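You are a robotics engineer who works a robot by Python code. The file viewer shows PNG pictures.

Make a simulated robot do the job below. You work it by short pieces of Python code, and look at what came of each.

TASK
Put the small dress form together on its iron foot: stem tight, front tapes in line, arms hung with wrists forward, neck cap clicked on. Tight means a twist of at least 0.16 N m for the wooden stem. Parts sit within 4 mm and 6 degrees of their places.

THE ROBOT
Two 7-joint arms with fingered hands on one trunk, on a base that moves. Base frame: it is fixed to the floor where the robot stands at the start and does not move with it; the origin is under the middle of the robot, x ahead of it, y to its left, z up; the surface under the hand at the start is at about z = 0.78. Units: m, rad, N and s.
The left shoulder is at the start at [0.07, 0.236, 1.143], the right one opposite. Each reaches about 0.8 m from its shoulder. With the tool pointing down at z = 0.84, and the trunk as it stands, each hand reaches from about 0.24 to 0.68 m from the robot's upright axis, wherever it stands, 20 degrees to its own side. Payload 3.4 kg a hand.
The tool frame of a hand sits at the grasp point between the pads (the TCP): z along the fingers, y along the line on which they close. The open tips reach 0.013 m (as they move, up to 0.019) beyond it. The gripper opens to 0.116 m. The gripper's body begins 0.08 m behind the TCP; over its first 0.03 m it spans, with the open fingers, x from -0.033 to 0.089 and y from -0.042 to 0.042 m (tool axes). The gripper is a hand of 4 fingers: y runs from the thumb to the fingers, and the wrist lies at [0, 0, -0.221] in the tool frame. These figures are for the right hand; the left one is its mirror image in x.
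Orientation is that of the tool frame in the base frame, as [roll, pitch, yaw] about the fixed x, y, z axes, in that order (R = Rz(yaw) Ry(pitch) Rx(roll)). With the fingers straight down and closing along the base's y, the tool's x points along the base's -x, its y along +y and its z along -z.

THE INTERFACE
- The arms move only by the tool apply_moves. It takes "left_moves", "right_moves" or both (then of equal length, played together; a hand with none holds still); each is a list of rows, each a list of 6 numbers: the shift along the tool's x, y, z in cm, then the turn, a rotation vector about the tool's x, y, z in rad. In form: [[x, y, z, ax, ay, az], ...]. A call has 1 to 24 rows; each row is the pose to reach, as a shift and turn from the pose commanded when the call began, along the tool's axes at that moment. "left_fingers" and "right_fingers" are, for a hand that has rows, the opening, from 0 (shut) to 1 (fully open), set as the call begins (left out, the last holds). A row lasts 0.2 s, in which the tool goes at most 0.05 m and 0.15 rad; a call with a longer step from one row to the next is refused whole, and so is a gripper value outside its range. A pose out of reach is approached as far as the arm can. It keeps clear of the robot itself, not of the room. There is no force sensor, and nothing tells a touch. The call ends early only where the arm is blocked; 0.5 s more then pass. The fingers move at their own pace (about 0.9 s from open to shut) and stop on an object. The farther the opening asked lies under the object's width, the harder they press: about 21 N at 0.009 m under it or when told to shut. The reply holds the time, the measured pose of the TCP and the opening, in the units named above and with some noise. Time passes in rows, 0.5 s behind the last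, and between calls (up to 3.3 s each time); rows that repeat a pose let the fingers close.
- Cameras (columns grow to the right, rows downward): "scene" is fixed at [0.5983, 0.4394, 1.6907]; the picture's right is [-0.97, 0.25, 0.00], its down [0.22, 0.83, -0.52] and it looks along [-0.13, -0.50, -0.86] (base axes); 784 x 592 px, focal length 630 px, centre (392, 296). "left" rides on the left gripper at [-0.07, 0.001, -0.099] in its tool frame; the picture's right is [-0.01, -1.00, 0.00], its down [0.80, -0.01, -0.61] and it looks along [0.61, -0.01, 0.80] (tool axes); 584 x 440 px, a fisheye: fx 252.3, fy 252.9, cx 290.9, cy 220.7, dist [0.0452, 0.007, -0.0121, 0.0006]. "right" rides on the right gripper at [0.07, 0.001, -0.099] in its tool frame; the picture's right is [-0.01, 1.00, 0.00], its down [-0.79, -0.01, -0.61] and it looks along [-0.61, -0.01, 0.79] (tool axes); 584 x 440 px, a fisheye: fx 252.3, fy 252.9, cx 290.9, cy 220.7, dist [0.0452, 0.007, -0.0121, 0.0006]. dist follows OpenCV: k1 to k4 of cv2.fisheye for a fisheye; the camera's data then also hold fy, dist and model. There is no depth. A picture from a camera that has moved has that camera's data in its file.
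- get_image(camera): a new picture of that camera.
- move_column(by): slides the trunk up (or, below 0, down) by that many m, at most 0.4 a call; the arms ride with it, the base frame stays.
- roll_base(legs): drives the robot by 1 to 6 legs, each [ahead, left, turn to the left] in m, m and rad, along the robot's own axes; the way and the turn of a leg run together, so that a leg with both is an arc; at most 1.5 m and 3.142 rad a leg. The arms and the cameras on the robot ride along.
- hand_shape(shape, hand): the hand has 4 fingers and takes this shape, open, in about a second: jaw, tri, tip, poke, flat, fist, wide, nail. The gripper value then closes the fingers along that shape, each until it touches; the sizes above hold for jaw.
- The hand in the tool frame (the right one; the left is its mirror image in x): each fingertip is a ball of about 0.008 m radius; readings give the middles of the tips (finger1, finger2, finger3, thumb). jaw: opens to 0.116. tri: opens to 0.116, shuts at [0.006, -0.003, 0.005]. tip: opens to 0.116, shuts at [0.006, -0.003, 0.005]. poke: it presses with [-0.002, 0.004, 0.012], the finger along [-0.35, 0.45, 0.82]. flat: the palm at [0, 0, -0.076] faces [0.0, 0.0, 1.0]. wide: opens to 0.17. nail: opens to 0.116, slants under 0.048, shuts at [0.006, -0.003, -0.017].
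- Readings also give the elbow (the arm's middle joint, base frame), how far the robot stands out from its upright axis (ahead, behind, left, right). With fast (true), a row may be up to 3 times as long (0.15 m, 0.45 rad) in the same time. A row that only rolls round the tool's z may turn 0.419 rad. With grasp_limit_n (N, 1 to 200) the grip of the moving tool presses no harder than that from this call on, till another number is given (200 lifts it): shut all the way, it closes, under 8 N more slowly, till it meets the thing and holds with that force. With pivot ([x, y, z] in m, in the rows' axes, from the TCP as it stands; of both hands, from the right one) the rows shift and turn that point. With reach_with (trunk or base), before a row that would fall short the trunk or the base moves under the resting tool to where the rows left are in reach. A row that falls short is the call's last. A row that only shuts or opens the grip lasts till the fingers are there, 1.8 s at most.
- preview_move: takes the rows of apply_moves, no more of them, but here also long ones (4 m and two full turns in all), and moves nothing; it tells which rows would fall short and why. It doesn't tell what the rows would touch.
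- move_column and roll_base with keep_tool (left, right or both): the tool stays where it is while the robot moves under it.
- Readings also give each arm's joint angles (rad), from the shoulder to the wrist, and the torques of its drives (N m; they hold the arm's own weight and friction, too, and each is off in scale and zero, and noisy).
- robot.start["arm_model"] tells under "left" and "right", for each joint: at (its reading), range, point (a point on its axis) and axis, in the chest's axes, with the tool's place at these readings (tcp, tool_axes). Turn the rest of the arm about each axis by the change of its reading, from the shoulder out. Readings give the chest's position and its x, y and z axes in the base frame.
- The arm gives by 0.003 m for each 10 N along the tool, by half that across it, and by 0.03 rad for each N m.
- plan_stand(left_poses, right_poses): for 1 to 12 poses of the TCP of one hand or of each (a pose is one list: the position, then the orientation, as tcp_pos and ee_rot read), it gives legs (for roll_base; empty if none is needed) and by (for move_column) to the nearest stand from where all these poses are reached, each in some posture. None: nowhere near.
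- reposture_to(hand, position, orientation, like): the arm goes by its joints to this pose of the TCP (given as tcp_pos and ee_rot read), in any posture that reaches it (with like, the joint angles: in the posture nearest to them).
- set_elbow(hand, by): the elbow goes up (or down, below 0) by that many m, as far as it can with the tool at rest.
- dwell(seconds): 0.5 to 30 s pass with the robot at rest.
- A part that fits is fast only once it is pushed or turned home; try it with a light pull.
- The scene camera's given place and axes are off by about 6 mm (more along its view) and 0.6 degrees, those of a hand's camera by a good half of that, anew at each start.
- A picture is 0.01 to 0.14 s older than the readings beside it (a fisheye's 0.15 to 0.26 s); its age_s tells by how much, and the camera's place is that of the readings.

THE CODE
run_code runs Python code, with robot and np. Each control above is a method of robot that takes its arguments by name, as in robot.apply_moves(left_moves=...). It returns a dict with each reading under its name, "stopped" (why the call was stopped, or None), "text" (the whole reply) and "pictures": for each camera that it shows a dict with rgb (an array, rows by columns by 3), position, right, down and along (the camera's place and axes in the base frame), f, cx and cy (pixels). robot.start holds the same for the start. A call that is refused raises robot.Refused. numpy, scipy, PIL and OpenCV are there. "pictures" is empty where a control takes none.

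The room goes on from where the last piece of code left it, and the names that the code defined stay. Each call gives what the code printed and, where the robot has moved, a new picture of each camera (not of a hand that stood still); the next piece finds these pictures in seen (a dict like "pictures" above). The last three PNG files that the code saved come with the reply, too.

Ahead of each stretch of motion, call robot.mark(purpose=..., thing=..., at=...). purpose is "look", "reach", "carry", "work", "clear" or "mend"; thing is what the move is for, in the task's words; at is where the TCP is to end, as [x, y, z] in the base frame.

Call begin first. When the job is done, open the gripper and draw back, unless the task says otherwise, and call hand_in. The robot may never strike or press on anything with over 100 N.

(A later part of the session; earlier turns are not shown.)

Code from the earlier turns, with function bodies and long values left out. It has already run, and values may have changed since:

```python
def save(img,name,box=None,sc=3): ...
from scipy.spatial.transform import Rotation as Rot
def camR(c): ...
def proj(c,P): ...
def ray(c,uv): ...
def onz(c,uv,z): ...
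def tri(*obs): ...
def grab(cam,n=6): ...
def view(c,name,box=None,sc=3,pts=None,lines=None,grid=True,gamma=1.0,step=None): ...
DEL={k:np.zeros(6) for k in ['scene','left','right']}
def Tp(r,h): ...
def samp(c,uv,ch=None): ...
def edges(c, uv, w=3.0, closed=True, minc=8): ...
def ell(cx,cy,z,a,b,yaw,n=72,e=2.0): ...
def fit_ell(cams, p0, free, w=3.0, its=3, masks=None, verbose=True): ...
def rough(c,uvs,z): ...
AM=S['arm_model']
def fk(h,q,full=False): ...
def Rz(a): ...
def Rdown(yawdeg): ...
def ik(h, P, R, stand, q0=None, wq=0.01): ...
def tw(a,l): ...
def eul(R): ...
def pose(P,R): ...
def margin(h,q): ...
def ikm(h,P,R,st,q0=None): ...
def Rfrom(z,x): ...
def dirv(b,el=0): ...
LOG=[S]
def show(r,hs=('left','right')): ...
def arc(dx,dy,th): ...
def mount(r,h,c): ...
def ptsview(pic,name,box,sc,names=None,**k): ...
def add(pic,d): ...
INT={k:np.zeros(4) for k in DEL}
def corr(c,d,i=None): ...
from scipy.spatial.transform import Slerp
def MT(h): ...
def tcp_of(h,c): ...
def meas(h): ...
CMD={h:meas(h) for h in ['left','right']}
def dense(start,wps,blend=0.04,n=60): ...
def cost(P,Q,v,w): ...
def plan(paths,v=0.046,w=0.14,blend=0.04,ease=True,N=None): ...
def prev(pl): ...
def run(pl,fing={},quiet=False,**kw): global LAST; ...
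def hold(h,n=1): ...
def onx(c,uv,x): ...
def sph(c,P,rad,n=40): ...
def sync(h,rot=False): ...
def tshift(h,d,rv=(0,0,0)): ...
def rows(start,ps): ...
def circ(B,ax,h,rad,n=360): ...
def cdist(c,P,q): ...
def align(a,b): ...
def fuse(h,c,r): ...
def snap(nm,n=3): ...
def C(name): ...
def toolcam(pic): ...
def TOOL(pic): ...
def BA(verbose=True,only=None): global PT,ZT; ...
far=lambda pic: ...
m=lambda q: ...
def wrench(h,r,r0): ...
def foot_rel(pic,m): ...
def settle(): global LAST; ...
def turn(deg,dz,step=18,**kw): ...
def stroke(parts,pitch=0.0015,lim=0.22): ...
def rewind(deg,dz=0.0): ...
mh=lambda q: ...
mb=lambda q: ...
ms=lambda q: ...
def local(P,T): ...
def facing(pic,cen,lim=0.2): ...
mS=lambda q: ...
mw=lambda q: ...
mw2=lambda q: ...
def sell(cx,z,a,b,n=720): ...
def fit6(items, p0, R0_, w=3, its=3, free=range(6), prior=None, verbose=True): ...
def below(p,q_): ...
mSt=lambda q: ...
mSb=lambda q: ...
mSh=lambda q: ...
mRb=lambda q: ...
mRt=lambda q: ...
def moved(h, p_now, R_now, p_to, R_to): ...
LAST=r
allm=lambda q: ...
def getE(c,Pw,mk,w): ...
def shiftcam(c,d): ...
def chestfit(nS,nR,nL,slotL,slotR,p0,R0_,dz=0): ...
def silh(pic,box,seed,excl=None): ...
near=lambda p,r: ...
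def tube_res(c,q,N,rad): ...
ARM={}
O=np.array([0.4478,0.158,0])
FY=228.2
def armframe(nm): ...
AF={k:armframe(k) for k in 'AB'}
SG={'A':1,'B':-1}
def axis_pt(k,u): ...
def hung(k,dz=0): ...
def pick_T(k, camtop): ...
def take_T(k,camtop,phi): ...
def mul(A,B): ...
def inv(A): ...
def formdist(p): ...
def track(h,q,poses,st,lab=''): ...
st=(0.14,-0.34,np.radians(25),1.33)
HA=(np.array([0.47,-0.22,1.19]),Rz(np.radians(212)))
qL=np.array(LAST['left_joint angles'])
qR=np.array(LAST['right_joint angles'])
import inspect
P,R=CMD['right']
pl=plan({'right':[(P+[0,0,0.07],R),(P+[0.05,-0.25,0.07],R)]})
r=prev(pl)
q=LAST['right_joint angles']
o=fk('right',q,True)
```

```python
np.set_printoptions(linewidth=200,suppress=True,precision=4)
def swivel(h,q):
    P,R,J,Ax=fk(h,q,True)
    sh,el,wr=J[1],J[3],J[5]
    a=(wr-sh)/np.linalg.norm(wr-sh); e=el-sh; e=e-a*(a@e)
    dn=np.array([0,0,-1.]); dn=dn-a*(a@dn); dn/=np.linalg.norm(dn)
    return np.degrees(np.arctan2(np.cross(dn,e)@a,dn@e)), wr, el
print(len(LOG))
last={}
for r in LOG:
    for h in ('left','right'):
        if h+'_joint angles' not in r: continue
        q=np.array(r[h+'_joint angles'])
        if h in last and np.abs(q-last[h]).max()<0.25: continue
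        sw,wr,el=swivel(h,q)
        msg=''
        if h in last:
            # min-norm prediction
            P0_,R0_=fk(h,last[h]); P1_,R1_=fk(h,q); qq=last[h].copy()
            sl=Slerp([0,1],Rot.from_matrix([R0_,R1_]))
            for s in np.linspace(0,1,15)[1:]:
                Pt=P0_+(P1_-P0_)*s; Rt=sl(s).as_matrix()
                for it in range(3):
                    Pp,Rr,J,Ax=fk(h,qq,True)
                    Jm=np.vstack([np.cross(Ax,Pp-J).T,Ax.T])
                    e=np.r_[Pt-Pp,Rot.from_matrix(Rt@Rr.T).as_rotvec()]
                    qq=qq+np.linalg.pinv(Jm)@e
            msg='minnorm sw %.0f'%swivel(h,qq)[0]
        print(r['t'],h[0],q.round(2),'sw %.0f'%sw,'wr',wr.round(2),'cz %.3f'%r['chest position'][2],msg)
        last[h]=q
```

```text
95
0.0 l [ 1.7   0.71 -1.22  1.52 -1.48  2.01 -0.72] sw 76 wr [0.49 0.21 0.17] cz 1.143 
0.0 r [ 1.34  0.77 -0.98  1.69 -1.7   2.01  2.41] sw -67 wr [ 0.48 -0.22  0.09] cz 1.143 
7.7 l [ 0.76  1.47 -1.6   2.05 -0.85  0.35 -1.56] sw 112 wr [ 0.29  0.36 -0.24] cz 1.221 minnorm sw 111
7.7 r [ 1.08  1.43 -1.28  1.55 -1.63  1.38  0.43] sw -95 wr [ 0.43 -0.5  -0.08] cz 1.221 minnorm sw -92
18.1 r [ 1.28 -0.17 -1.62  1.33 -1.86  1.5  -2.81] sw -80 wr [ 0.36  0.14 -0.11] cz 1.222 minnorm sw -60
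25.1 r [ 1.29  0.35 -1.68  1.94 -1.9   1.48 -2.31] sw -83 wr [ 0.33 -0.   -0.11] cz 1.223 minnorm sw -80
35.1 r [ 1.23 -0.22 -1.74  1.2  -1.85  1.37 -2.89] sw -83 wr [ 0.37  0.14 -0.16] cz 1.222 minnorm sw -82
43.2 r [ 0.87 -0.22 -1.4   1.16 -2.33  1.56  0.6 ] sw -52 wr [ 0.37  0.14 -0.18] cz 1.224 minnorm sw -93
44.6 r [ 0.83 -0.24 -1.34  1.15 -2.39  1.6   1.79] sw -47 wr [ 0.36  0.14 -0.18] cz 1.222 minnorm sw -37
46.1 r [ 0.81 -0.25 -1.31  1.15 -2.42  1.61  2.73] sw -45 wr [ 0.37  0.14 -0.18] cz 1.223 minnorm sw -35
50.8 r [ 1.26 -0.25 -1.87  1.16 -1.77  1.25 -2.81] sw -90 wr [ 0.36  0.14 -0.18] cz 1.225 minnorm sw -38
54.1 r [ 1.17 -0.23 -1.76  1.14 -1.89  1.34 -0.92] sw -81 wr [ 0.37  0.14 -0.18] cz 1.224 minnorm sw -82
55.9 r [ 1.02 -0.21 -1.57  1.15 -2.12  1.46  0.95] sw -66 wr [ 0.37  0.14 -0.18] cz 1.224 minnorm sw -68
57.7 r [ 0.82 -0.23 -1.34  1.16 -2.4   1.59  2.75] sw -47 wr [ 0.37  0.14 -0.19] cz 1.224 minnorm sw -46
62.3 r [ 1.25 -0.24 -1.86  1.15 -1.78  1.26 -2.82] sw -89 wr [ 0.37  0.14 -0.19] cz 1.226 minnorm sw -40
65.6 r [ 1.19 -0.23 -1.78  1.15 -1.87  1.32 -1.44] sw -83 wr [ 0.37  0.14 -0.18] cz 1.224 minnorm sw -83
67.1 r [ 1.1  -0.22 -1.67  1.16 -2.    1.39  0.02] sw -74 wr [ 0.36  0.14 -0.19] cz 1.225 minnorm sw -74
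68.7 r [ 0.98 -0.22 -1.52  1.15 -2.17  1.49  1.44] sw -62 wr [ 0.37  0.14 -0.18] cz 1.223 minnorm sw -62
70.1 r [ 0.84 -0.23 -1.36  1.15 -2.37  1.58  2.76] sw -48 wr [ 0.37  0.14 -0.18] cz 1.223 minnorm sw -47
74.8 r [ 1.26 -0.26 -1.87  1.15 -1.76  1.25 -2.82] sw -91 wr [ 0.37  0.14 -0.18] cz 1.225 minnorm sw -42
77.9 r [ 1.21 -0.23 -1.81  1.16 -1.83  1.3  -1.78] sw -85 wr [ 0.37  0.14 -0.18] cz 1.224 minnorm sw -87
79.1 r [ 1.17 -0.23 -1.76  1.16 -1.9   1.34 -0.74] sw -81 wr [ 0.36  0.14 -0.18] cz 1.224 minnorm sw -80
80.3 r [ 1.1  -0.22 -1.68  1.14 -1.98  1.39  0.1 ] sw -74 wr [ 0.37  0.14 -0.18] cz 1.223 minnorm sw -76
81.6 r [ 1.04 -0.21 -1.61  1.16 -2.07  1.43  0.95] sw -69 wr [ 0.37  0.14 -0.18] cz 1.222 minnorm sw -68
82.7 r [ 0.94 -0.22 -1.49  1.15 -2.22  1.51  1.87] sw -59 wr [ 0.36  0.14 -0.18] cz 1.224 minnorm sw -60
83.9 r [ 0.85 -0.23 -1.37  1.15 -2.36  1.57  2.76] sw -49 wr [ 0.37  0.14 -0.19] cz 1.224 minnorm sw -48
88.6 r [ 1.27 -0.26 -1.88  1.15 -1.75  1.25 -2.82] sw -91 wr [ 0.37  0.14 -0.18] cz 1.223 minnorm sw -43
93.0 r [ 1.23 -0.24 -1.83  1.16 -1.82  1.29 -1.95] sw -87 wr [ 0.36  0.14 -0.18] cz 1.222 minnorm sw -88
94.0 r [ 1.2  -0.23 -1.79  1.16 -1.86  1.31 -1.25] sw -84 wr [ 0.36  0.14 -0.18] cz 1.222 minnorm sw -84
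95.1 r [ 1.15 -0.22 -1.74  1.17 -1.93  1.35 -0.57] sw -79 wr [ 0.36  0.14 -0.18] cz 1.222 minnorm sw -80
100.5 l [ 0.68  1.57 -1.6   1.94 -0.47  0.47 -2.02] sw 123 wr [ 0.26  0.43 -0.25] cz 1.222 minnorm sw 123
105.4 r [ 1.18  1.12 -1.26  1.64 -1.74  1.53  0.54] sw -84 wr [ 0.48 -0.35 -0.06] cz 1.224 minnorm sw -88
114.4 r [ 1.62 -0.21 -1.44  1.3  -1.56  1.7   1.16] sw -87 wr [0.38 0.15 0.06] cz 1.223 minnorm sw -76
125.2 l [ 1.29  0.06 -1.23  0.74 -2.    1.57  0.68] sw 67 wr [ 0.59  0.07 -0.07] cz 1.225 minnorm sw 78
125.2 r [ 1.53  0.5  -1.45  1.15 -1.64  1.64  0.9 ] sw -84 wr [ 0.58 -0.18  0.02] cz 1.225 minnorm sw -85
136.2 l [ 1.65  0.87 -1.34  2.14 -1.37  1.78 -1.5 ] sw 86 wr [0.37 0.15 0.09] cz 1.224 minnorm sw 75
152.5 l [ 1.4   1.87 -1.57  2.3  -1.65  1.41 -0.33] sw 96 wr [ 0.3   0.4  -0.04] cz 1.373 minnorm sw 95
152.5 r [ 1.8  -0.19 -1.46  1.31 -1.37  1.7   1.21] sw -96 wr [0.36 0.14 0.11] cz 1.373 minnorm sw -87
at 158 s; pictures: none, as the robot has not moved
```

```python
def stand_now():
    r=LAST; return np.array(r['chest position']), np.array(r['chest axes']).T
CH0,CHR=stand_now(); HD=np.degrees(0.521)
def rf(a,l,z): return np.array([0.197,-0.149,0])+a*dirv(HD)+l*dirv(HD+90)+[0,0,z]
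def torf(p): d=np.array(p)-[0.197,-0.149,0]; return np.array([d@dirv(HD),d@dirv(HD+90),d[2]])
RG={h:np.array(AM[h]['range']) for h in ('left','right')}
def step_ik(h,q,P,R,ch,swt=None):
    Pl_=CHR.T@(P-ch); Rl_=CHR.T@R
    for it in range(6):
        Pp,Rr,J,Ax=fk(h,q,True)
        Jm=np.vstack([np.cross(Ax,Pp-J).T,Ax.T])
        e=np.r_[Pl_-Pp,Rot.from_matrix(Rl_@Rr.T).as_rotvec()]
        Jp=Jm.T@np.linalg.inv(Jm@Jm.T+1e-5*np.eye(6))
        dq=Jp@e
        if swt is not None and it<3:
            n=np.linalg.svd(Jm)[2][-1]
            s0=abs(swivel(h,q)[0]); s1=abs(swivel(h,q+0.01*n)[0])
            g=(s1-s0)/0.01
            if abs(g)>1: dq+=n*np.clip((swt-s0)/g*0.15,-0.05,0.05)
        q=np.clip(q+dq,RG[h][:,0],RG[h][:,1])
    Pp,Rr=fk(h,q)
    return q,np.linalg.norm(Pl_-Pp),Rot.from_matrix(Rl_@Rr.T).magnitude()
def spheres(h,q,ch):
    P,R,J,Ax=fk(h,q,True); P=CHR@P+ch; R=CHR@R; J=J@CHR.T+ch
    s=1 if h=='right' else -1
    out=[]
    for t in np.linspace(0,1,5): out.append((J[1]+(J[3]-J[1])*t,0.06,'upper'))
    for t in np.linspace(0,1,7): out.append((J[3]+(J[5]-J[3])*t,0.055,'fore'))
    for z in (-0.17,-0.135,-0.105): out.append((P+R@[0,0,z],0.047,'hand'))
    out.append((P+R@[0.072*s,0,-0.10],0.025,'cam'))
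    for x in (-0.019,0.019):
        for y in (-1,1):
            out.append((P+R@[x,y*0.04,0.005],0.009,'tip')); out.append((P+R@[x,y*0.05,-0.04],0.013,'fing'))
    return out
RFm=Rz(np.radians(FY))
def fdist(p):
    d=RFm.T@(np.array(p)-O); z=p[2]
    zs=np.array([0.78,0.80,0.81,0.88,0.89,0.95,1.02,1.05,1.12,1.165,1.19,1.21,1.243,1.255])
    A_=np.array([0.085,0.085,0.02,0.02,0.085,0.085,0.07,0.072,0.08,0.06,0.045,0.03,0.028,0.005])
    B_=np.array([0.085,0.085,0.02,0.02,0.105,0.105,0.085,0.085,0.097,0.10,0.075,0.032,0.028,0.005])
    zz=np.linspace(0.78,1.255,40); a=np.interp(zz,zs,A_); b=np.interp(zz,zs,B_)
    rr=np.hypot(d[0],d[1])+1e-9; c,s=d[0]/rr,d[1]/rr
    rad=1/np.sqrt((c/a)**2+(s/b)**2)
    return np.min(np.hypot(np.maximum(rr-rad,0),z-zz))
def dress_pts(k,T):
    sg=SG[k]
    pts=[(np.array([0,0.031*sg,-0.012]),0.026),(np.array([-0.004,0.031*sg,-0.075]),0.024),(np.array([-0.0075,0.031*sg,-0.14]),0.022),(np.array([0.017,0.031*sg,-0.20]),0.018),(np.array([0.042,0.031*sg,-0.265]),0.015)]
    return [(T[0]+T[1]@p,r,'dress') for p,r in pts]
def sim(h,q,start,poses,ch=None,swt=88,held=None,lab=''):
    ch=CH0 if ch is None else ch
    cur=start
    for nm,(P,R) in poses:
        n=max(2,int(max(np.linalg.norm(P-cur[0])/0.02,Rot.from_matrix(R@cur[1].T).magnitude()/0.08)))
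        sl=Slerp([0,1],Rot.from_matrix([cur[1],R])); we=0;wr_=0; mg=(9,0); fd=(9,''); fh=9; near=9; low=9; wall=9
        for s in np.linspace(0,1,n+1)[1:]:
            Pt=cur[0]+(P-cur[0])*s; Rt=sl(s).as_matrix()
            q,e1,e2=step_ik(h,q,Pt,Rt,ch,swt); we=max(we,e1); wr_=max(wr_,e2)
            m=np.minimum(q-RG[h][:,0],RG[h][:,1]-q)
            if m.min()<mg[0]: mg=(m.min(),int(m.argmin())+1)
            for c,r,t in spheres(h,q,ch):
                d=fdist(c)-r
                if d<fd[0]: fd=(d,t)
                if t in('fore','hand','cam'): wall=min(wall,0.52-(c-[0.252,0.26,0])@dirv(12.8)-r)
            if held:
                T=mul((Pt,Rt),inv(held[1]))
                for c,r,t in dress_pts(held[0],T):
                    fh=min(fh,fdist(c)-r); near=min(near,torf(c)[0]-r); low=min(low,c[2]-r)
        print(' ',lab,h[0],'%-9s'%nm,'err %.3f %.2f'%(we,wr_),'marg %.2f j%d'%mg,'form %.3f %s'%fd,'wall %.2f'%wall,('dress form %.3f ahead %.2f low %.3f'%(fh,near,low) if held else ''),'q',q.round(2),'sw %.0f'%swivel(h,q)[0])
        cur=(P,R)
    return q,cur
def pickT(k,u=-0.11,camtop=False):
    sg=SG[k]; ax=np.array([0.04,0,0.9992]); 
    p=axis_pt(k,u)+np.array([0,-sg*0.002,0])
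    return p,Rfrom([0,sg,0],ax if camtop else -ax)     # right hand: camera at +x
def takeT(k,u=-0.026,tilt=10):
    sg=SG[k]; t=np.radians(tilt)
    z=np.array([0,-sg*np.sin(t),-np.cos(t)])      # fingers down and inward
    x=np.array([0,sg*np.cos(t),-np.sin(t)])       # left hand: camera at -x = hook side
    return axis_pt(k,u),Rfrom(z,x)
def HO(k,p,bL,tl=20):
    up=dirv(bL,90-tl); n=dirv(bL+180,tl); left=-SG[k]*n
    return np.array(p),np.c_[np.cross(left,up),left,up]
def back(T,d): return T[0]-d*T[1][:,2],T[1]
def upz(T,d): return T[0]+[0,0,d],T[1]
qL0=np.array(LAST['left_joint angles']); qR0=np.array(LAST['right_joint angles'])
for ct in (False,True):
  print('camtop',ct)
  qR,cR=qR0,CMD['right']
  qR,cR=sim('right',qR,cR,[('rise',upz(cR,0.065))])
  for k in 'BA':
    Tp=pickT(k,camtop=ct); G=mul(AF[k],Tp); Hf=HO(k,rf(0.39,-0.15,1.22),HD+85)
    qR,cR=sim('right',qR,cR,[('via',(rf(0.33,-0.2,1.2),G[1])),('above',upz(G,0.12)),('pick',G)],lab=k)
    qR,cR=sim('right',qR,cR,[('lift',upz(G,0.08)),('hand',mul(Hf,Tp))],held=(k,Tp),lab=k)
    qR,cR=sim('right',qR,cR,[('back',back(cR,0.06))],lab=k)
```

```text
camtop False
   r rise      err 0.000 0.00 marg 0.18 j2 form 0.006 tip wall 0.25  q [ 1.8  -0.22 -1.33  1.23 -1.41  1.82  1.14] sw -90
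  B r via       err 0.000 0.07 marg 0.00 j7 form 0.030 tip wall 0.20  q [ 1.61  1.17 -1.42  2.41 -1.44  1.68  3.  ] sw -88
  B r above     err 0.014 0.04 marg 0.00 j7 form 0.214 fing wall 0.24  q [ 1.69  1.81 -2.57  2.22 -2.27  0.9   2.5 ] sw -112
  B r pick      err 0.012 0.03 marg 0.00 j3 form 0.381 fing wall 0.28  q [ 0.92  1.27 -2.17  1.79 -2.48  0.52  2.97] sw -140
  B r lift      err 0.000 0.00 marg 0.13 j7 form 0.382 fing wall 0.29 dress form 0.411 ahead 0.07 low 0.804 q [ 0.83  1.56 -1.9   2.09 -2.35  0.7   2.73] sw -128
  B r hand      err 0.025 0.06 marg 0.00 j3 form 0.185 tip wall 0.14 dress form 0.150 ahead 0.08 low 0.866 q [ 1.38  1.34 -1.98  1.89 -0.22  0.79 -0.47] sw -108
  B r back      err 0.000 0.00 marg 0.63 j4 form 0.204 tip wall 0.13  q [ 1.12  1.48 -1.64  1.84 -0.3   0.98 -0.4 ] sw -105
  A r via       err 0.000 0.00 marg 0.15 j4 form 0.205 tip wall 0.12  q [ 1.62  1.16 -1.44  2.37 -1.4   1.68 -0.02] sw -88
  A r above     err 0.000 0.00 marg 0.07 j4 form 0.124 fing wall 0.20  q [ 1.13  0.73 -2.    2.17 -2.27  1.21  0.39] sw -87
  A r pick      err 0.000 0.00 marg 0.40 j4 form 0.123 fing wall 0.24  q [ 0.92  0.56 -2.07  1.75 -2.39  0.96  0.36] sw -89
  A r lift      err 0.000 0.00 marg 0.47 j4 form 0.123 fing wall 0.24 dress form 0.145 ahead 0.14 low 0.805 q [ 1.07  0.68 -2.04  2.04 -2.32  1.13  0.39] sw -88
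  A r hand      err 0.000 0.00 marg 0.43 j4 form 0.125 fing wall 0.15 dress form 0.119 ahead 0.15 low 0.868 q [ 0.2   1.3  -0.68  1.93 -0.62  0.87 -0.09] sw -90
  A r back      err 0.000 0.00 marg 0.60 j4 form 0.213 tip wall 0.14  q [-0.07  1.44 -0.39  1.89 -0.46  1.01 -0.21] sw -98
camtop True
   r rise      err 0.000 0.00 marg 0.18 j2 form 0.006 tip wall 0.25  q [ 1.8  -0.22 -1.33  1.23 -1.41  1.82  1.14] sw -90
  B r via       err 0.000 0.00 marg 0.11 j4 form 0.022 tip wall 0.20  q [ 1.59  1.16 -1.4   2.41 -1.45  1.69 -0.07] sw -88
  B r above     err 0.014 0.04 marg 0.00 j4 form 0.214 fing wall 0.20  q [ 1.69  1.81 -2.57  2.22 -2.27  0.9  -0.64] sw -112
  B r pick      err 0.012 0.02 marg 0.00 j3 form 0.381 fing wall 0.24  q [ 0.92  1.27 -2.18  1.79 -2.47  0.52 -0.17] sw -140
  B r lift      err 0.000 0.00 marg 0.42 j4 form 0.382 fing wall 0.24 dress form 0.411 ahead 0.07 low 0.804 q [ 0.83  1.56 -1.9   2.09 -2.35  0.7  -0.41] sw -128
  B r hand      err 0.024 0.44 marg 0.00 j3 form 0.182 tip wall 0.14 dress form 0.150 ahead 0.08 low 0.866 q [ 0.45  1.32 -0.94  1.89 -0.55  0.86 -3.  ] sw -93
  B r back      err 0.000 0.28 marg 0.00 j7 form 0.202 tip wall 0.13  q [-0.19  1.07 -0.02  1.85 -0.88  1.23 -3.  ] sw -72
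  A r via       err 0.000 0.15 marg 0.00 j7 form 0.205 tip wall 0.12  q [ 1.37  1.13 -1.17  2.37 -1.45  1.78 -3.  ] sw -82
  A r above     err 0.000 0.13 marg 0.00 j7 form 0.124 fing wall 0.24  q [ 1.13  0.73 -2.    2.17 -2.27  1.21 -2.75] sw -87
  A r pick      err 0.000 0.00 marg 0.22 j7 form 0.123 fing wall 0.24  q [ 0.92  0.56 -2.07  1.75 -2.39  0.96 -2.78] sw -89
  A r lift      err 0.000 0.00 marg 0.23 j7 form 0.123 fing wall 0.24 dress form 0.145 ahead 0.14 low 0.805 q [ 1.07  0.68 -2.04  2.04 -2.32  1.13 -2.75] sw -88
  A r hand      err 0.000 0.22 marg 0.00 j7 form 0.125 fing wall 0.15 dress form 0.119 ahead 0.15 low 0.868 q [-0.06  1.14 -0.33  1.93 -0.85  0.99 -3.  ] sw -78
  A r back      err 0.000 0.09 marg 0.00 j7 form 0.212 tip wall 0.14  q [-0.28  1.11  0.02  1.89 -0.84  1.19 -3.  ] sw -76
at 158 s; pictures: none, as the robot has not moved
```

```python
cS=C('S36')
print('bin',onz(cS,(740,240),0.0),'pedal',onz(cS,(688,115),0.02))
def setstand(x,y,hd,cz):
    global CH0,CHR,HD,BXY
    CH0=np.array([x,y,cz]); CHR=Rz(np.radians(hd)); HD=hd; BXY=np.array([x,y,0])
def rf(a,l,z): return BXY+a*dirv(HD)+l*dirv(HD+90)+[0,0,z]
def torf(p): d=np.array(p)-BXY; return np.array([d@dirv(HD),d@dirv(HD+90),d[2]])
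def tcpq(h,q): P,R=fk(h,q); return CHR@P+CH0,CHR@R
def trial(x,y,hd,cz,hp,bL,tl=20):
    setstand(0.199,-0.147,29.9,1.3724)
    qR,cR=sim('right',qR0,CMD['right'],[('rise',upz(CMD['right'],0.065))])
    setstand(x,y,hd,cz); print('form',torf(O))
    cR=tcpq('right',qR); qL=qL0; cL=tcpq('left',qL)
    for k in 'BA':
        Tp=pickT(k); G=mul(AF[k],Tp); Hf=HO(k,rf(*hp),HD+bL,tl); Tt=takeT(k)
        qR,cR=sim('right',qR,cR,[('above',upz(G,0.14)),('pick',G)],lab=k)
        qR,cR=sim('right',qR,cR,[('lift',upz(G,0.08)),('hand',mul(Hf,Tp))],held=(k,Tp),lab=k)
        qR,cR=sim('right',qR,cR,[('back',back(cR,0.06))],lab=k)
        Tk=mul(Hf,Tt)
        qL,cL=sim('left',qL,cL,[('via',(rf(0.33,0.15,1.30),cL[1])),('pre',back(Tk,0.08)),('take',Tk)],lab=k)
        Hg=mul(hung(k),Tt)
        if k=='B': vias=[('v1',(rf(0.33,0.05,1.22),Hg[1])),('v2',(rf(0.33,0.22,1.21),Hg[1]))]
        else: vias=[('v1',(rf(0.40,-0.10,1.22),Rz(np.radians(-90))@Hg[1])),('v2',(rf(0.46,-0.10,1.21),Hg[1]))]
        qL,cL=sim('left',qL,cL,vias+[('over',upz(Hg,0.03)),('hung',Hg)],held=(k,Tt),lab=k)
        qL,cL=sim('left',qL,cL,[('up',upz(Hg,0.12))],lab=k)
    cap=np.array([0.593,-0.189,0.80])
    qR,cR=sim('right',qR,cR,[('above',(cap+[0,0,0.1],Rdown(HD+20))),('cap',(cap,Rdown(HD+20))),('lift',(cap+[0,0,0.5],Rdown(HD+20))),('neck',(np.array([0.4495,0.159,1.30]),Rdown(HD+60))),('neck',(np.array([0.4495,0.159,1.26]),Rdown(HD+60)))],lab='C')
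trial(0.085,-0.155,27,1.373,(0.36,-0.10,1.22),75)
```

```text
bin [-0.8028 -0.4288  0.    ] pedal [-0.9021 -0.9719  0.02  ]
   r rise      err 0.000 0.00 marg 0.18 j2 form 0.006 tip wall 0.25  q [ 1.8  -0.22 -1.34  1.22 -1.41  1.82  1.14] sw -90
form [0.4654 0.1142 0.    ]
  B r above     err 0.000 0.00 marg 0.20 j6 form 0.027 tip wall 0.29  q [ 0.02  1.42 -0.61  1.88 -1.95  1.06  2.23] sw -101
  B r pick      err 0.000 0.00 marg 0.65 j5 form 0.382 fing wall 0.29  q [ 0.03  0.96 -0.63  1.41 -2.21  0.97  2.02] sw -86
  B r lift      err 0.000 0.00 marg 0.68 j5 form 0.382 fing wall 0.29 dress form 0.411 ahead 0.19 low 0.804 q [-0.08  1.17 -0.5   1.71 -2.11  1.09  2.13] sw -91
  B r hand      err 0.000 0.00 marg 0.28 j4 form 0.134 tip wall 0.30 dress form 0.120 ahead 0.18 low 0.867 q [-0.2   1.19 -0.35  2.18 -0.97  0.6   0.12] sw -80
  B r back      err 0.000 0.00 marg 0.31 j4 form 0.153 tip wall 0.34  q [-0.78  1.32  0.24  2.2  -0.66  0.68 -0.12] sw -92
  B l via       err 0.000 0.00 marg 0.08 j4 form 0.076 tip wall 0.43  q [ 1.83  0.89 -1.31  2.21 -1.16  1.83  0.63] sw 89
  B l pre       err 0.000 0.00 marg 0.19 j6 form 0.053 tip wall 0.34  q [ 1.63  0.54 -1.41  1.88 -1.22  1.27 -2.06] sw 87
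  B l take      err 0.000 0.00 marg 0.62 j4 form 0.091 fore wall 0.34  q [ 1.54  0.43 -1.54  1.87 -1.37  1.12 -2.01] sw 88
  B l v1        err 0.000 0.00 marg 0.25 j4 form 0.056 tip wall 0.36 dress form 0.042 ahead 0.28 low 0.947 q [ 1.66  0.69 -1.42  2.26 -1.45  1.52 -1.18] sw 90
  B l v2        err 0.000 0.00 marg 0.08 j4 form 0.040 tip wall 0.42 dress form 0.027 ahead 0.28 low 0.956 q [ 1.63  1.4  -1.42  2.43 -1.37  1.53 -1.73] sw 88
  B l over      err 0.000 0.00 marg 0.16 j4 form 0.021 tip wall 0.37 dress form 0.013 ahead 0.30 low 0.923 q [ 1.57  1.24 -1.5   2.09 -1.47  1.47 -1.92] sw 88
  B l hung      err 0.000 0.00 marg 0.42 j4 form 0.019 tip wall 0.37 dress form 0.009 ahead 0.36 low 0.893 q [ 1.48  1.24 -1.5   2.09 -1.54  1.41 -1.92] sw 89
  B l up        err 0.000 0.00 marg 0.36 j6 form 0.021 tip wall 0.37  q [ 1.83  1.19 -1.5   2.02 -1.29  1.64 -1.91] sw 86
  A r above     err 0.000 0.00 marg 0.34 j4 form 0.127 fing wall 0.28  q [ 1.1   0.79 -1.72  1.92 -2.04  1.25 -0.07] sw -88
  A r pick      err 0.000 0.00 marg 0.65 j4 form 0.123 fing wall 0.28  q [ 0.86  0.57 -1.77  1.44 -2.16  0.98 -0.18] sw -89
  A r lift      err 0.000 0.00 marg 0.71 j5 form 0.123 fing wall 0.28 dress form 0.145 ahead 0.25 low 0.805 q [ 0.99  0.72 -1.74  1.74 -2.12  1.14 -0.11] sw -88
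  A r hand      err 0.000 0.00 marg 0.29 j4 form 0.124 fing wall 0.28 dress form 0.106 ahead 0.25 low 0.867 q [-0.02  1.35 -0.62  2.22 -0.7   0.46 -0.01] sw -91
  A r back      err 0.000 0.00 marg 0.27 j4 form 0.155 tip wall 0.36  q [-0.42  1.81 -0.35  2.24  0.25  0.57 -0.82] sw -123
  A l via       err 0.000 0.00 marg 0.23 j4 form 0.065 tip wall 0.38  q [ 1.9   1.05 -1.36  2.29 -1.13  1.65 -1.47] sw 90
  A l pre       err 0.000 0.00 marg 0.25 j4 form 0.052 tip wall 0.34  q [ 1.63  0.54 -1.41  1.89 -1.22  1.27 -2.05] sw 87
  A l take      err 0.000 0.00 marg 0.62 j4 form 0.092 fore wall 0.34  q [ 1.54  0.43 -1.54  1.88 -1.37  1.12 -2.  ] sw 88
  A l v1        err 0.000 0.00 marg 0.25 j6 form 0.087 fing wall 0.29 dress form 0.084 ahead 0.33 low 0.945 q [ 1.64 -0.08 -1.44  1.49 -1.67  1.76  0.34] sw 88
  A l v2        err 0.000 0.00 marg 0.08 j2 form 0.091 tip wall 0.23 dress form 0.090 ahead 0.37 low 0.956 q [ 1.64 -0.32 -1.47  0.79 -1.59  1.85  1.48] sw 88
  A l over      err 0.000 0.00 marg 0.14 j2 form 0.025 tip wall 0.20 dress form 0.013 ahead 0.42 low 0.923 q [ 1.59 -0.06 -1.52  0.92 -1.62  1.79  1.35] sw 88
  A l hung      err 0.000 0.00 marg 0.24 j6 form 0.019 tip wall 0.20 dress form 0.009 ahead 0.46 low 0.893 q [ 1.54 -0.06 -1.55  0.93 -1.65  1.74  1.35] sw 88
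  A l up        err 0.000 0.00 marg 0.07 j6 form 0.021 tip wall 0.20  q [ 1.74 -0.12 -1.44  0.81 -1.57  1.94  1.29] sw 88
  C r above     err 0.105 0.45 marg 0.00 j2 form 0.197 tip wall 0.20  q [-1.15  2.57  0.06  1.64 -0.34  0.19  1.4 ] sw -162
  C r cap       err 0.234 0.42 marg 0.00 j1 form 0.278 fing wall 0.15  q [-1.15  2.57  0.28  1.59 -1.43  0.29  2.23] sw -149
  C r lift      err 0.223 0.38 marg 0.00 j1 form 0.217 fing wall 0.15  q [-1.15  2.11  1.52  1.82 -1.28  1.82  2.04] sw -90
  C r neck      err 0.245 0.57 marg 0.00 j1 form 0.153 tip wall 0.19  q [-1.15  2.57  1.53  1.37 -1.18  1.61  1.88] sw -95
  C r neck      err 0.245 0.57 marg 0.00 j1 form 0.172 tip wall 0.19  q [-1.15  2.57  1.47  1.41 -1.2   1.52  1.89] sw -98
at 158 s; pictures: none, as the robot has not moved
```

```python
def trial(x,y,hd,cz,hp,bL,tl=20):
    setstand(x,y,hd,cz); print('form',torf(O))
    qR=qR0.copy(); cR=tcpq('right',qR); qL=qL0; cL=tcpq('left',qL)
    for k in 'BA':
        Tp=pickT(k); G=mul(AF[k],Tp); Hf=HO(k,rf(*hp),HD+bL,tl); Tt=takeT(k)
        qR,cR=sim('right',qR,cR,[('above',upz(G,0.14)),('pick',G)],lab=k)
        qR,cR=sim('right',qR,cR,[('lift',upz(G,0.08)),('hand',mul(Hf,Tp))],held=(k,Tp),lab=k)
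        qR,cR=sim('right',qR,cR,[('back',back(cR,0.05))],lab=k)
        Tk=mul(Hf,Tt)
        qL,cL=sim('left',qL,cL,[('via',(rf(0.35,0.15,1.31),Rdown(HD))),('pre',back(Tk,0.08)),('take',Tk)],lab=k)
        Hg=mul(hung(k),Tt)
        if k=='B': vias=[('v1',(rf(0.33,-0.02,1.22),Hg[1])),('v2',(rf(0.32,0.22,1.21),Hg[1]))]
        else: vias=[('v1',(rf(0.43,-0.10,1.22),Rz(np.radians(-90))@Hg[1])),('v2',(rf(0.48,-0.06,1.21),Hg[1]))]
        qL,cL=sim('left',qL,cL,vias+[('over',upz(Hg,0.03)),('hung',Hg)],held=(k,Tt),lab=k)
        qL,cL=sim('left',qL,cL,[('up',upz(Hg,0.12))],lab=k)
    cap=np.array([0.593,-0.189,0.80])
    qR,cR=sim('right',qR,cR,[('above',(cap+[0,0,0.1],Rdown(HD+20))),('cap',(cap,Rdown(HD+20))),('lift',(cap+[0,0,0.5],Rdown(HD+20))),('neck',(np.array([0.4495,0.159,1.30]),Rdown(HD+60))),('neck',(np.array([0.4495,0.159,1.26]),Rdown(HD+60)))],lab='C')
trial(0.095,-0.16,27,1.42,(0.43,-0.11,1.22),85,28)
```

```text
form [0.4587 0.1232 0.    ]
  B r above     err 0.000 0.00 marg 0.29 j4 form 0.021 tip wall 0.29  q [-0.04  1.26 -0.59  1.79 -2.08  1.05  2.21] sw -96
  B r pick      err 0.000 0.00 marg 0.63 j5 form 0.382 fing wall 0.29  q [ 0.1   0.85 -0.74  1.22 -2.23  0.87  1.98] sw -85
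  B r lift      err 0.000 0.00 marg 0.65 j5 form 0.382 fing wall 0.29 dress form 0.411 ahead 0.18 low 0.804 q [-0.    1.08 -0.64  1.58 -2.18  1.    2.13] sw -90
  B r hand      err 0.000 0.00 marg 0.58 j4 form 0.146 tip wall 0.23 dress form 0.106 ahead 0.18 low 0.867 q [ 0.56  1.09 -0.98  1.73 -0.9   0.87  0.03] sw -82
  B r back      err 0.000 0.00 marg 0.77 j4 form 0.168 tip wall 0.22  q [ 0.59  1.22 -0.98  1.74 -0.76  0.94 -0.05] sw -88
  B l via       err 0.000 0.00 marg 0.10 j4 form 0.070 tip wall 0.37  q [ 1.75  0.89 -1.37  2.19 -1.28  1.78 -0.23] sw 89
  B l pre       err 0.000 0.00 marg 0.26 j6 form 0.026 tip wall 0.30  q [ 1.5   0.58 -1.5   1.78 -1.29  1.03 -2.11] sw 86
  B l take      err 0.000 0.00 marg 0.75 j4 form 0.061 fore wall 0.29  q [ 1.43  0.42 -1.61  1.67 -1.39  0.89 -2.08] sw 88
  B l v1        err 0.000 0.00 marg 0.39 j4 form 0.075 fing wall 0.30 dress form 0.083 ahead 0.28 low 0.955 q [ 1.6   0.42 -1.54  2.12 -1.61  1.44 -1.06] sw 91
  B l v2        err 0.000 0.00 marg 0.02 j4 form 0.039 tip wall 0.39 dress form 0.027 ahead 0.27 low 0.956 q [ 1.43  1.44 -1.4   2.49 -1.52  1.43 -1.73] sw 89
  B l over      err 0.000 0.00 marg 0.09 j4 form 0.020 tip wall 0.37 dress form 0.013 ahead 0.28 low 0.923 q [ 1.35  1.28 -1.41  2.11 -1.59  1.4  -1.95] sw 88
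  B l hung      err 0.000 0.00 marg 0.41 j4 form 0.019 tip wall 0.37 dress form 0.009 ahead 0.36 low 0.893 q [ 1.27  1.27 -1.42  2.1  -1.65  1.33 -1.95] sw 89
  B l up        err 0.000 0.00 marg 0.40 j4 form 0.021 tip wall 0.37  q [ 1.65  1.26 -1.45  2.09 -1.39  1.57 -1.93] sw 86
  A r above     err 0.000 0.00 marg 0.71 j4 form 0.127 fing wall 0.21  q [ 1.02  0.72 -1.76  1.8  -2.11  1.17 -0.06] sw -87
  A r pick      err 0.000 0.00 marg 0.69 j5 form 0.123 fing wall 0.28  q [ 0.79  0.45 -1.8   1.23 -2.16  0.88 -0.21] sw -88
  A r lift      err 0.000 0.00 marg 0.69 j5 form 0.123 fing wall 0.28 dress form 0.145 ahead 0.24 low 0.805 q [ 0.92  0.62 -1.78  1.59 -2.16  1.05 -0.1 ] sw -88
  A r hand      err 0.000 0.00 marg 0.73 j4 form 0.124 fing wall 0.22 dress form 0.095 ahead 0.25 low 0.868 q [ 0.69  1.15 -1.17  1.78 -0.79  0.79  0.04] sw -89
  A r back      err 0.000 0.00 marg 0.72 j4 form 0.169 tip wall 0.23  q [ 0.59  1.26 -1.01  1.79 -0.73  0.91  0.01] sw -91
  A l via       err 0.000 0.00 marg 0.23 j6 form 0.068 tip wall 0.36  q [ 1.76  0.89 -1.38  2.19 -1.27  1.77 -0.23] sw 89
  A l pre       err 0.000 0.00 marg 0.26 j6 form 0.027 tip wall 0.30  q [ 1.5   0.58 -1.5   1.79 -1.29  1.03 -2.11] sw 86
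  A l take      err 0.000 0.00 marg 0.75 j4 form 0.061 fore wall 0.29  q [ 1.43  0.42 -1.61  1.68 -1.4   0.89 -2.08] sw 88
  A l v1        err 0.000 0.00 marg 0.32 j2 form 0.066 fore wall 0.26 dress form 0.081 ahead 0.40 low 0.951 q [ 1.57 -0.08 -1.52  1.39 -1.75  1.67  0.26] sw 88
  A l v2        err 0.000 0.00 marg 0.23 j6 form 0.066 tip wall 0.21 dress form 0.064 ahead 0.40 low 0.956 q [ 1.56 -0.17 -1.53  0.93 -1.62  1.78  1.47] sw 87
  A l over      err 0.000 0.00 marg 0.25 j6 form 0.025 tip wall 0.20 dress form 0.013 ahead 0.43 low 0.923 q [ 1.51 -0.01 -1.57  1.02 -1.65  1.72  1.39] sw 88
  A l hung      err 0.000 0.00 marg 0.32 j6 form 0.019 tip wall 0.20 dress form 0.009 ahead 0.45 low 0.893 q [ 1.46 -0.01 -1.59  1.   -1.68  1.67  1.38] sw 88
  A l up        err 0.000 0.00 marg 0.14 j6 form 0.021 tip wall 0.20  q [ 1.66 -0.02 -1.48  0.99 -1.58  1.87  1.37] sw 88
  C r above     err 0.000 0.00 marg 0.64 j4 form 0.196 tip wall 0.23  q [ 0.79  0.79 -1.44  1.44 -2.09  1.09  1.96] sw -86
  C r cap       err 0.000 0.00 marg 0.78 j5 form 0.210 fing wall 0.23  q [ 0.7   0.52 -1.49  0.94 -2.04  0.86  1.78] sw -88
  C r lift      err 0.000 0.00 marg 0.22 j6 form 0.210 fing wall 0.23  q [ 1.75  1.07 -1.47  1.92 -1.39  1.79  2.1 ] sw -87
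  C r neck      err 0.000 0.00 marg 0.15 j2 form 0.035 tip wall 0.24  q [ 1.73 -0.25 -1.42  0.92 -1.51  1.75  1.7 ] sw -89
  C r neck      err 0.000 0.00 marg 0.17 j2 form 0.010 tip wall 0.29  q [ 1.65 -0.22 -1.47  0.97 -1.55  1.69  1.73] sw -88
at 158 s; pictures: none, as the robot has not moved
```

```python
robot.mark(purpose='clear',thing='chest piece',at=[0.45,0.159,1.284])
run({'right':hold('right',1)},{'right':0.62})
r=robot.move_column(by=0.05); LOG.append(r); LAST=r; print(r['stopped']); show(r)
print(r['chest position'],r['trunk travel left (down, up)'])
settle(); snap('S37',2); snap('R37',2)
view(C('S37'),'a.png',box=(330,160,630,400),sc=3.5,grid=False)
```

```text
Traceback (most recent call last):
  File "code83", line 3, in <module>
    run({'right':hold('right',1)},{'right':0.62})
    ~~~^^^^^^^^^^^^^^^^^^^^^^^^^^^^^^^^^^^^^^^^^^
  File "code14", line 54, in run
    args={h+'_moves':rows(CMD[h],pl[h][a:b]) for h in pl}
                                 ~~~~~^^^^^
KeyError: slice(np.int64(0), np.int64(1), None)
at 158 s; pictures: none, as the robot has not moved
```

```python
print(hold('right',1))
robot.mark(purpose='clear',thing='chest piece',at=[0.45,0.159,1.284])
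run(hold('right',1),{'right':0.62})
r=robot.move_column(by=0.05); LOG.append(r); LAST=r; print(r['stopped']); show(r)
print(r['chest position'],r['trunk travel left (down, up)'])
snap('S37',3); snap('R37',3)
view(C('S37'),'a.png',box=(330,160,630,400),sc=3.5,grid=False)
```

```text
{'right': [(array([0.4497, 0.159 , 1.2317]), array([[ 0.7654, -0.6435, -0.006 ],
       [-0.6435, -0.7654, -0.0018],
       [-0.0034,  0.0052, -1.    ]]))]}
t 158.9 stopped None base [0.1972, -0.1493, 0.519] chest [0.1993, -0.1473, 1.3724]
right p [0.4514 0.1582 1.2332] rot [ 3.14   0.004 -0.702] w 0.0713 
   q [ 1.758 -0.168 -1.492  1.346 -1.398  1.651  1.182] 
   tau [11.    1.68  6.2  -0.4   0.06 -0.16 -0.07] elbow [0.5646, -0.1262, 1.4238]
    right meas [0.4511 0.1582 1.2331] err mm [ 1.46 -0.75  1.36] rot err [ 0.0033 -0.0015 -0.0018]
None
t 160.2 stopped None base [0.1972, -0.1493, 0.519] chest [0.1992, -0.1467, 1.424]
left p [0.2589 0.3542 1.1605] rot [-3.139  0.002 -1.815] w 0.0569 
   q [ 1.438  1.869 -1.606  2.3   -1.653  1.419 -0.328] 
   tau [ 3.57  2.63  4.44  0.42  0.01  0.16 -0.03] elbow [-0.0411, 0.297, 1.4277]
right p [0.4507 0.1586 1.282 ] rot [ 3.138  0.004 -0.702] w 0.0713 
   q [ 1.761 -0.168 -1.499  1.346 -1.393  1.646  1.182] 
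   tau [10.89  2.22  6.3  -0.81  0.09 -0.1   0.01] elbow [0.5663, -0.1257, 1.4739]
[0.1992, -0.1467, 1.424] [-0.93, 0.01]
Traceback (most recent call last):
  File "code84", line 7, in <module>
    snap('S37',3); snap('R37',3)
                   ~~~~^^^^^^^^^
  File "code30", line 12, in snap
    if h!='scene': c=fuse(h,c,LOG[-1])
                     ~~~~^^^^^^^^^^^^^
  File "code30", line 5, in fuse
    p2,R2_=Tp(r,h); R=Rot.from_matrix([R1_,R2_]).mean().as_matrix(); p=(p1+p2)/2
           ~~^^^^^
TypeError: 'tuple' object is not callable
at 160 s; pictures: scene, right, left
```

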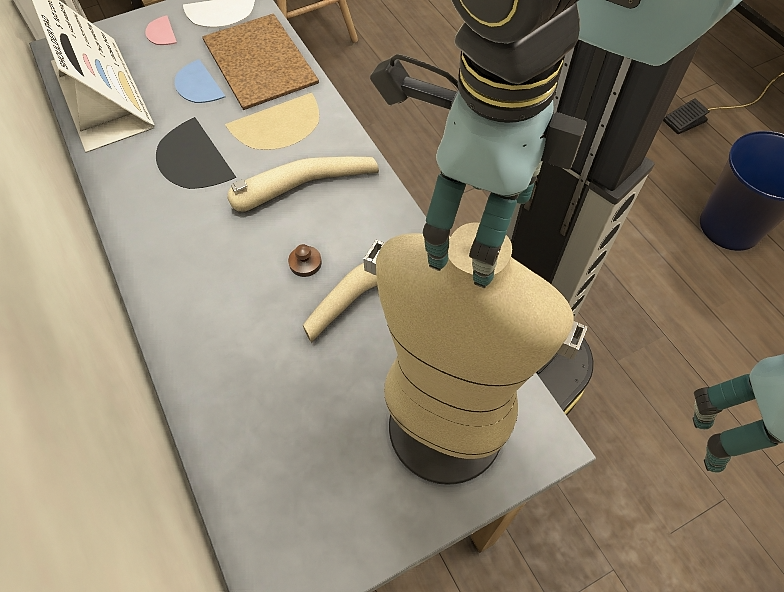

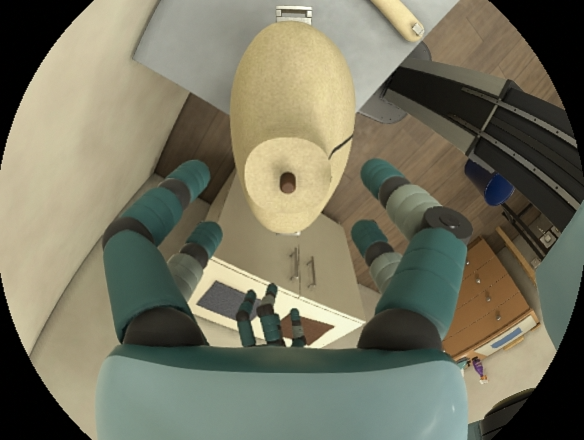

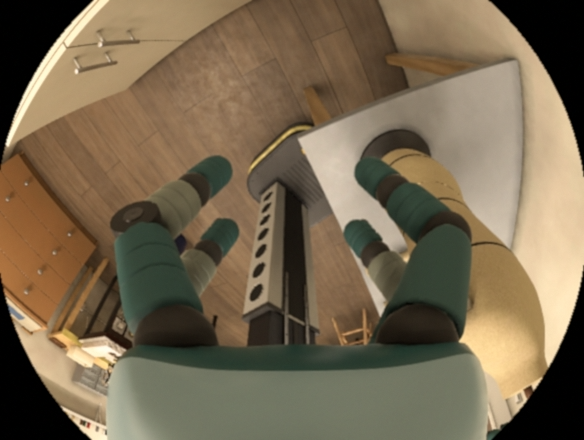

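```python
def Tp(r,h): return np.array(r[h+'_tcp_pos']),Rot.from_euler('xyz',r[h+'_ee_rot']).as_matrix()
snap('R37',4); snap('L37',2)
view(C('R37'),'b.png',box=(220,0,380,250),sc=4.5,grid=True)
view(C('S37'),'a.png',box=(330,190,630,400),sc=4,grid=True)
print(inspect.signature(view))
print({k:(np.round(v,4) if not isinstance(v,dict) else v) for k,v in DEL.items()}); print(INT)
```

```text
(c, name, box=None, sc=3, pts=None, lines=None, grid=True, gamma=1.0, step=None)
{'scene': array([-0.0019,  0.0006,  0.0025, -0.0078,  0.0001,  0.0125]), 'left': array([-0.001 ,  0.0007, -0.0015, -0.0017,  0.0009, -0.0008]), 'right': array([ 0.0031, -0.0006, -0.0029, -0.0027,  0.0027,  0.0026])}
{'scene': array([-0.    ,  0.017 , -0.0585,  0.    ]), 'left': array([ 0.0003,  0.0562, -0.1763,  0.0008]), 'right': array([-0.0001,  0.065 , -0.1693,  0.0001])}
at 160 s; pictures: b.png, a.png
```

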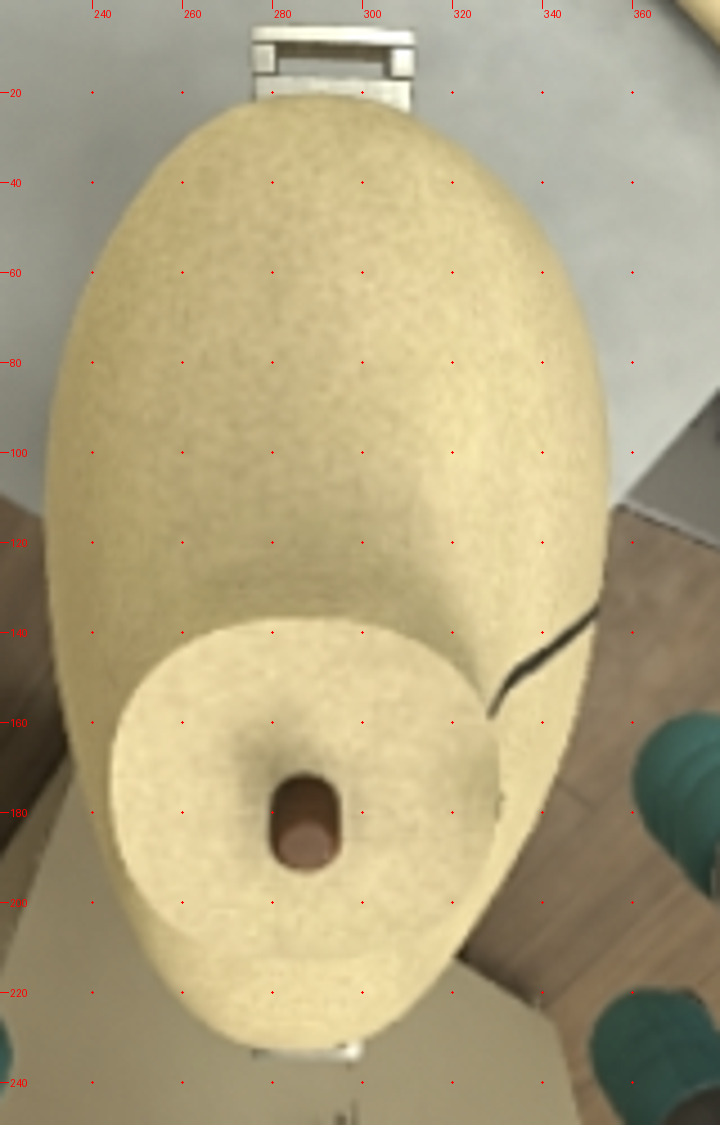

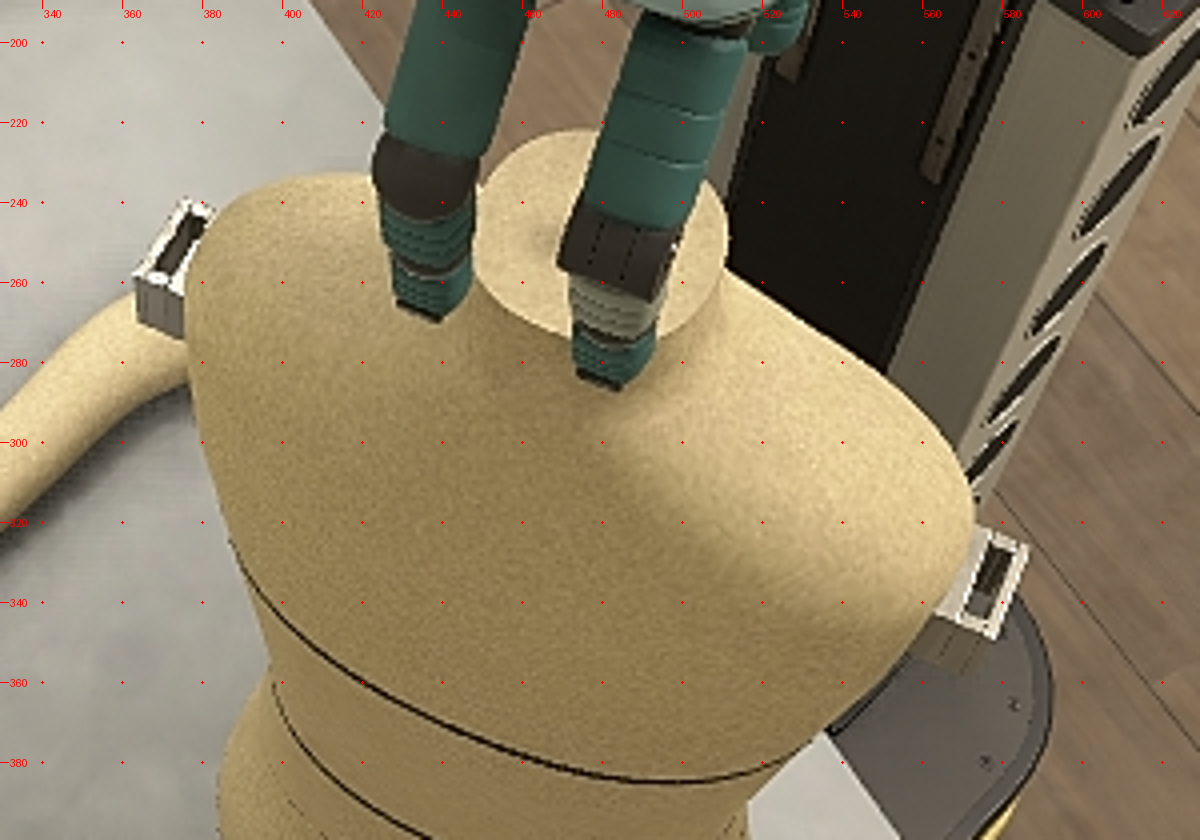

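```python
cS,cR=C('S37'),C('R37')
a1=tri((cS,(375.7,238.7)),(cR,(311.5,6.3))); a2=tri((cS,(362.7,258.2)),(cR,(275.5,6.0)))
print(a1,a2)
for z in (1.167,1.169,1.171):
    print(z,'A',onz(cS,(375.7,238.7),z),onz(cS,(362.7,258.2),z),'B',onz(cS,(586.8,325.5),z),onz(cS,(578.3,349.3),z))
print('pin top',onz(cR,(287.5,187.3),1.254))
d=np.array([0.085,-0.165])-np.array(LAST['robot x, y, heading'][:2]); hd=LAST['robot x, y, heading'][2]
dl=Rz(-hd)[:2,:2]@d; leg=arc(dl[0],dl[1],np.radians(27)-hd); print(leg)
robot.mark(purpose='reach',thing="the form's right arm",at=[0.579,-0.371,0.803])
r=robot.roll_base(legs=[leg]); LOG.append(r); LAST=r; show(r)
```

```text
(array([0.5205, 0.0719, 1.168 ]), array([0.0005, 0.0005])) (array([0.5385, 0.092 , 1.1684]), array([0.001, 0.001]))
1.167 A [0.5208 0.071  1.167 ] [0.5392 0.0906 1.167 ] B [0.3558 0.2196 1.167 ] [0.3734 0.2402 1.167 ]
1.169 A [0.5211 0.0724 1.169 ] [0.5395 0.0919 1.169 ] B [0.3568 0.2204 1.169 ] [0.3743 0.2409 1.169 ]
1.171 A [0.5214 0.0738 1.171 ] [0.5397 0.0933 1.171 ] B [0.3577 0.2213 1.171 ] [0.3752 0.2417 1.171 ]
pin top [0.448  0.1582 1.254 ]
[-0.10619586248791049, 0.03949948078753676, -0.04776110196153105]
t 162.2 stopped None base [0.0825, -0.1692, 0.472] chest [0.0887, -0.163, 1.4223]
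left p [0.1746 0.3344 1.1596] rot [-3.14   0.002 -1.863] w 0.0569 
   q [ 1.438  1.868 -1.604  2.3   -1.653  1.421 -0.328] 
   tau [ 3.39  2.2   4.35  0.07 -0.16 -0.06 -0.11] elbow [-0.1279, 0.2896, 1.4298]
right p [0.355  0.1287 1.2823] rot [ 3.137  0.006 -0.753] w 0.0713 
   q [ 1.761 -0.164 -1.499  1.347 -1.393  1.646  1.182] 
   tau [10.94  1.34  6.52 -0.41  0.18 -0.21  0.01] elbow [0.4515, -0.1617, 1.4724]
at 162 s; pictures: scene, right, left
```

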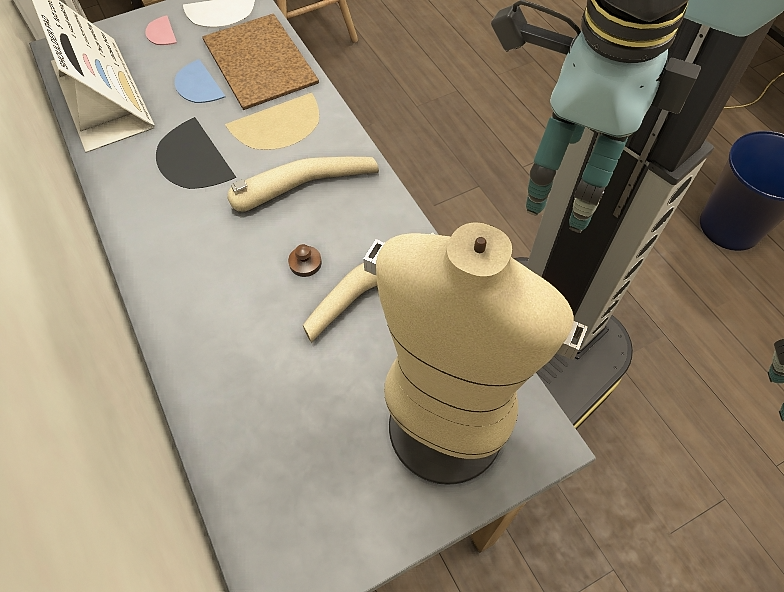

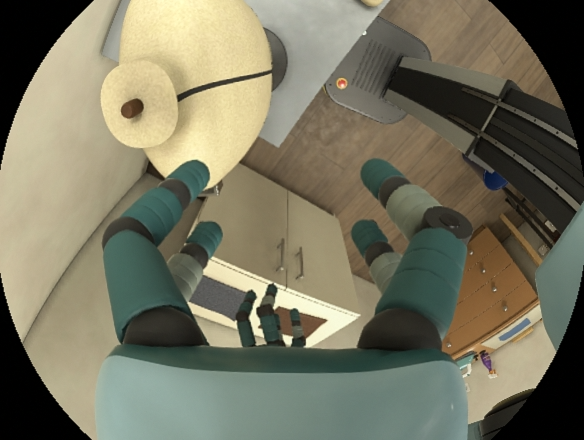

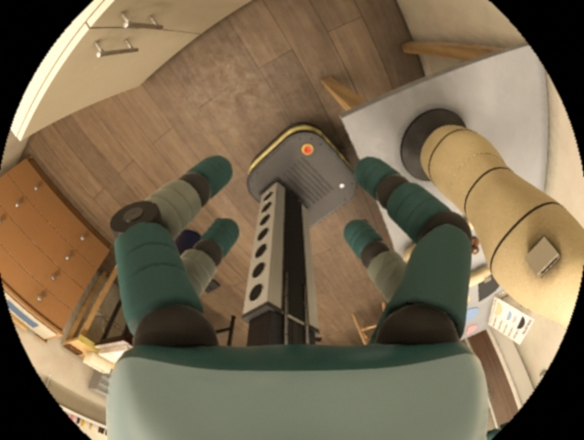

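```python
settle(); snap('S38',4); snap('L38',4); snap('R38',4)
print(LAST['chest position'],LAST['robot x, y, heading'],LAST['chest axes'])
sync('left',rot=True); sync('right',rot=True); print(CMD)
view(C('L38'),'a.png',box=(390,100,584,330),sc=4.5,grid=False)
cS=C('S38')
Ls=[]
for k in 'AB':
    T=AF[k]; Ls.append(proj(cS,[c for c,_,_ in dress_pts(k,T)]))
    Ls.append(proj(cS,[T[0]+T[1]@np.array(p) for p in [(-0.009,0,0),(0.009,0,0),(0.009,0,-0.0245),(-0.009,0,-0.0245),(-0.009,0,0)]]))
view(cS,'b.png',box=(200,140,420,360),sc=5,lines=Ls)
```

```text
[0.0866, -0.1634, 1.4227] [0.0824, -0.1692, 0.472] [[0.89, 0.456, -0.0017], [-0.456, 0.89, -0.0022], [0.0005, 0.0028, 1.0]]
{'left': (array([0.1719, 0.3343, 1.1591]), array([[-0.2904, -0.9569,  0.0059],
       [-0.9569,  0.2904,  0.0003],
       [-0.002 , -0.0055, -1.    ]])), 'right': (array([0.3527, 0.1303, 1.2825]), array([[ 0.7313, -0.682 , -0.0054],
       [-0.682 , -0.7314,  0.0036],
       [-0.0064,  0.001 , -1.    ]]))}
at 163 s; pictures: scene, right, a.png, b.png
```

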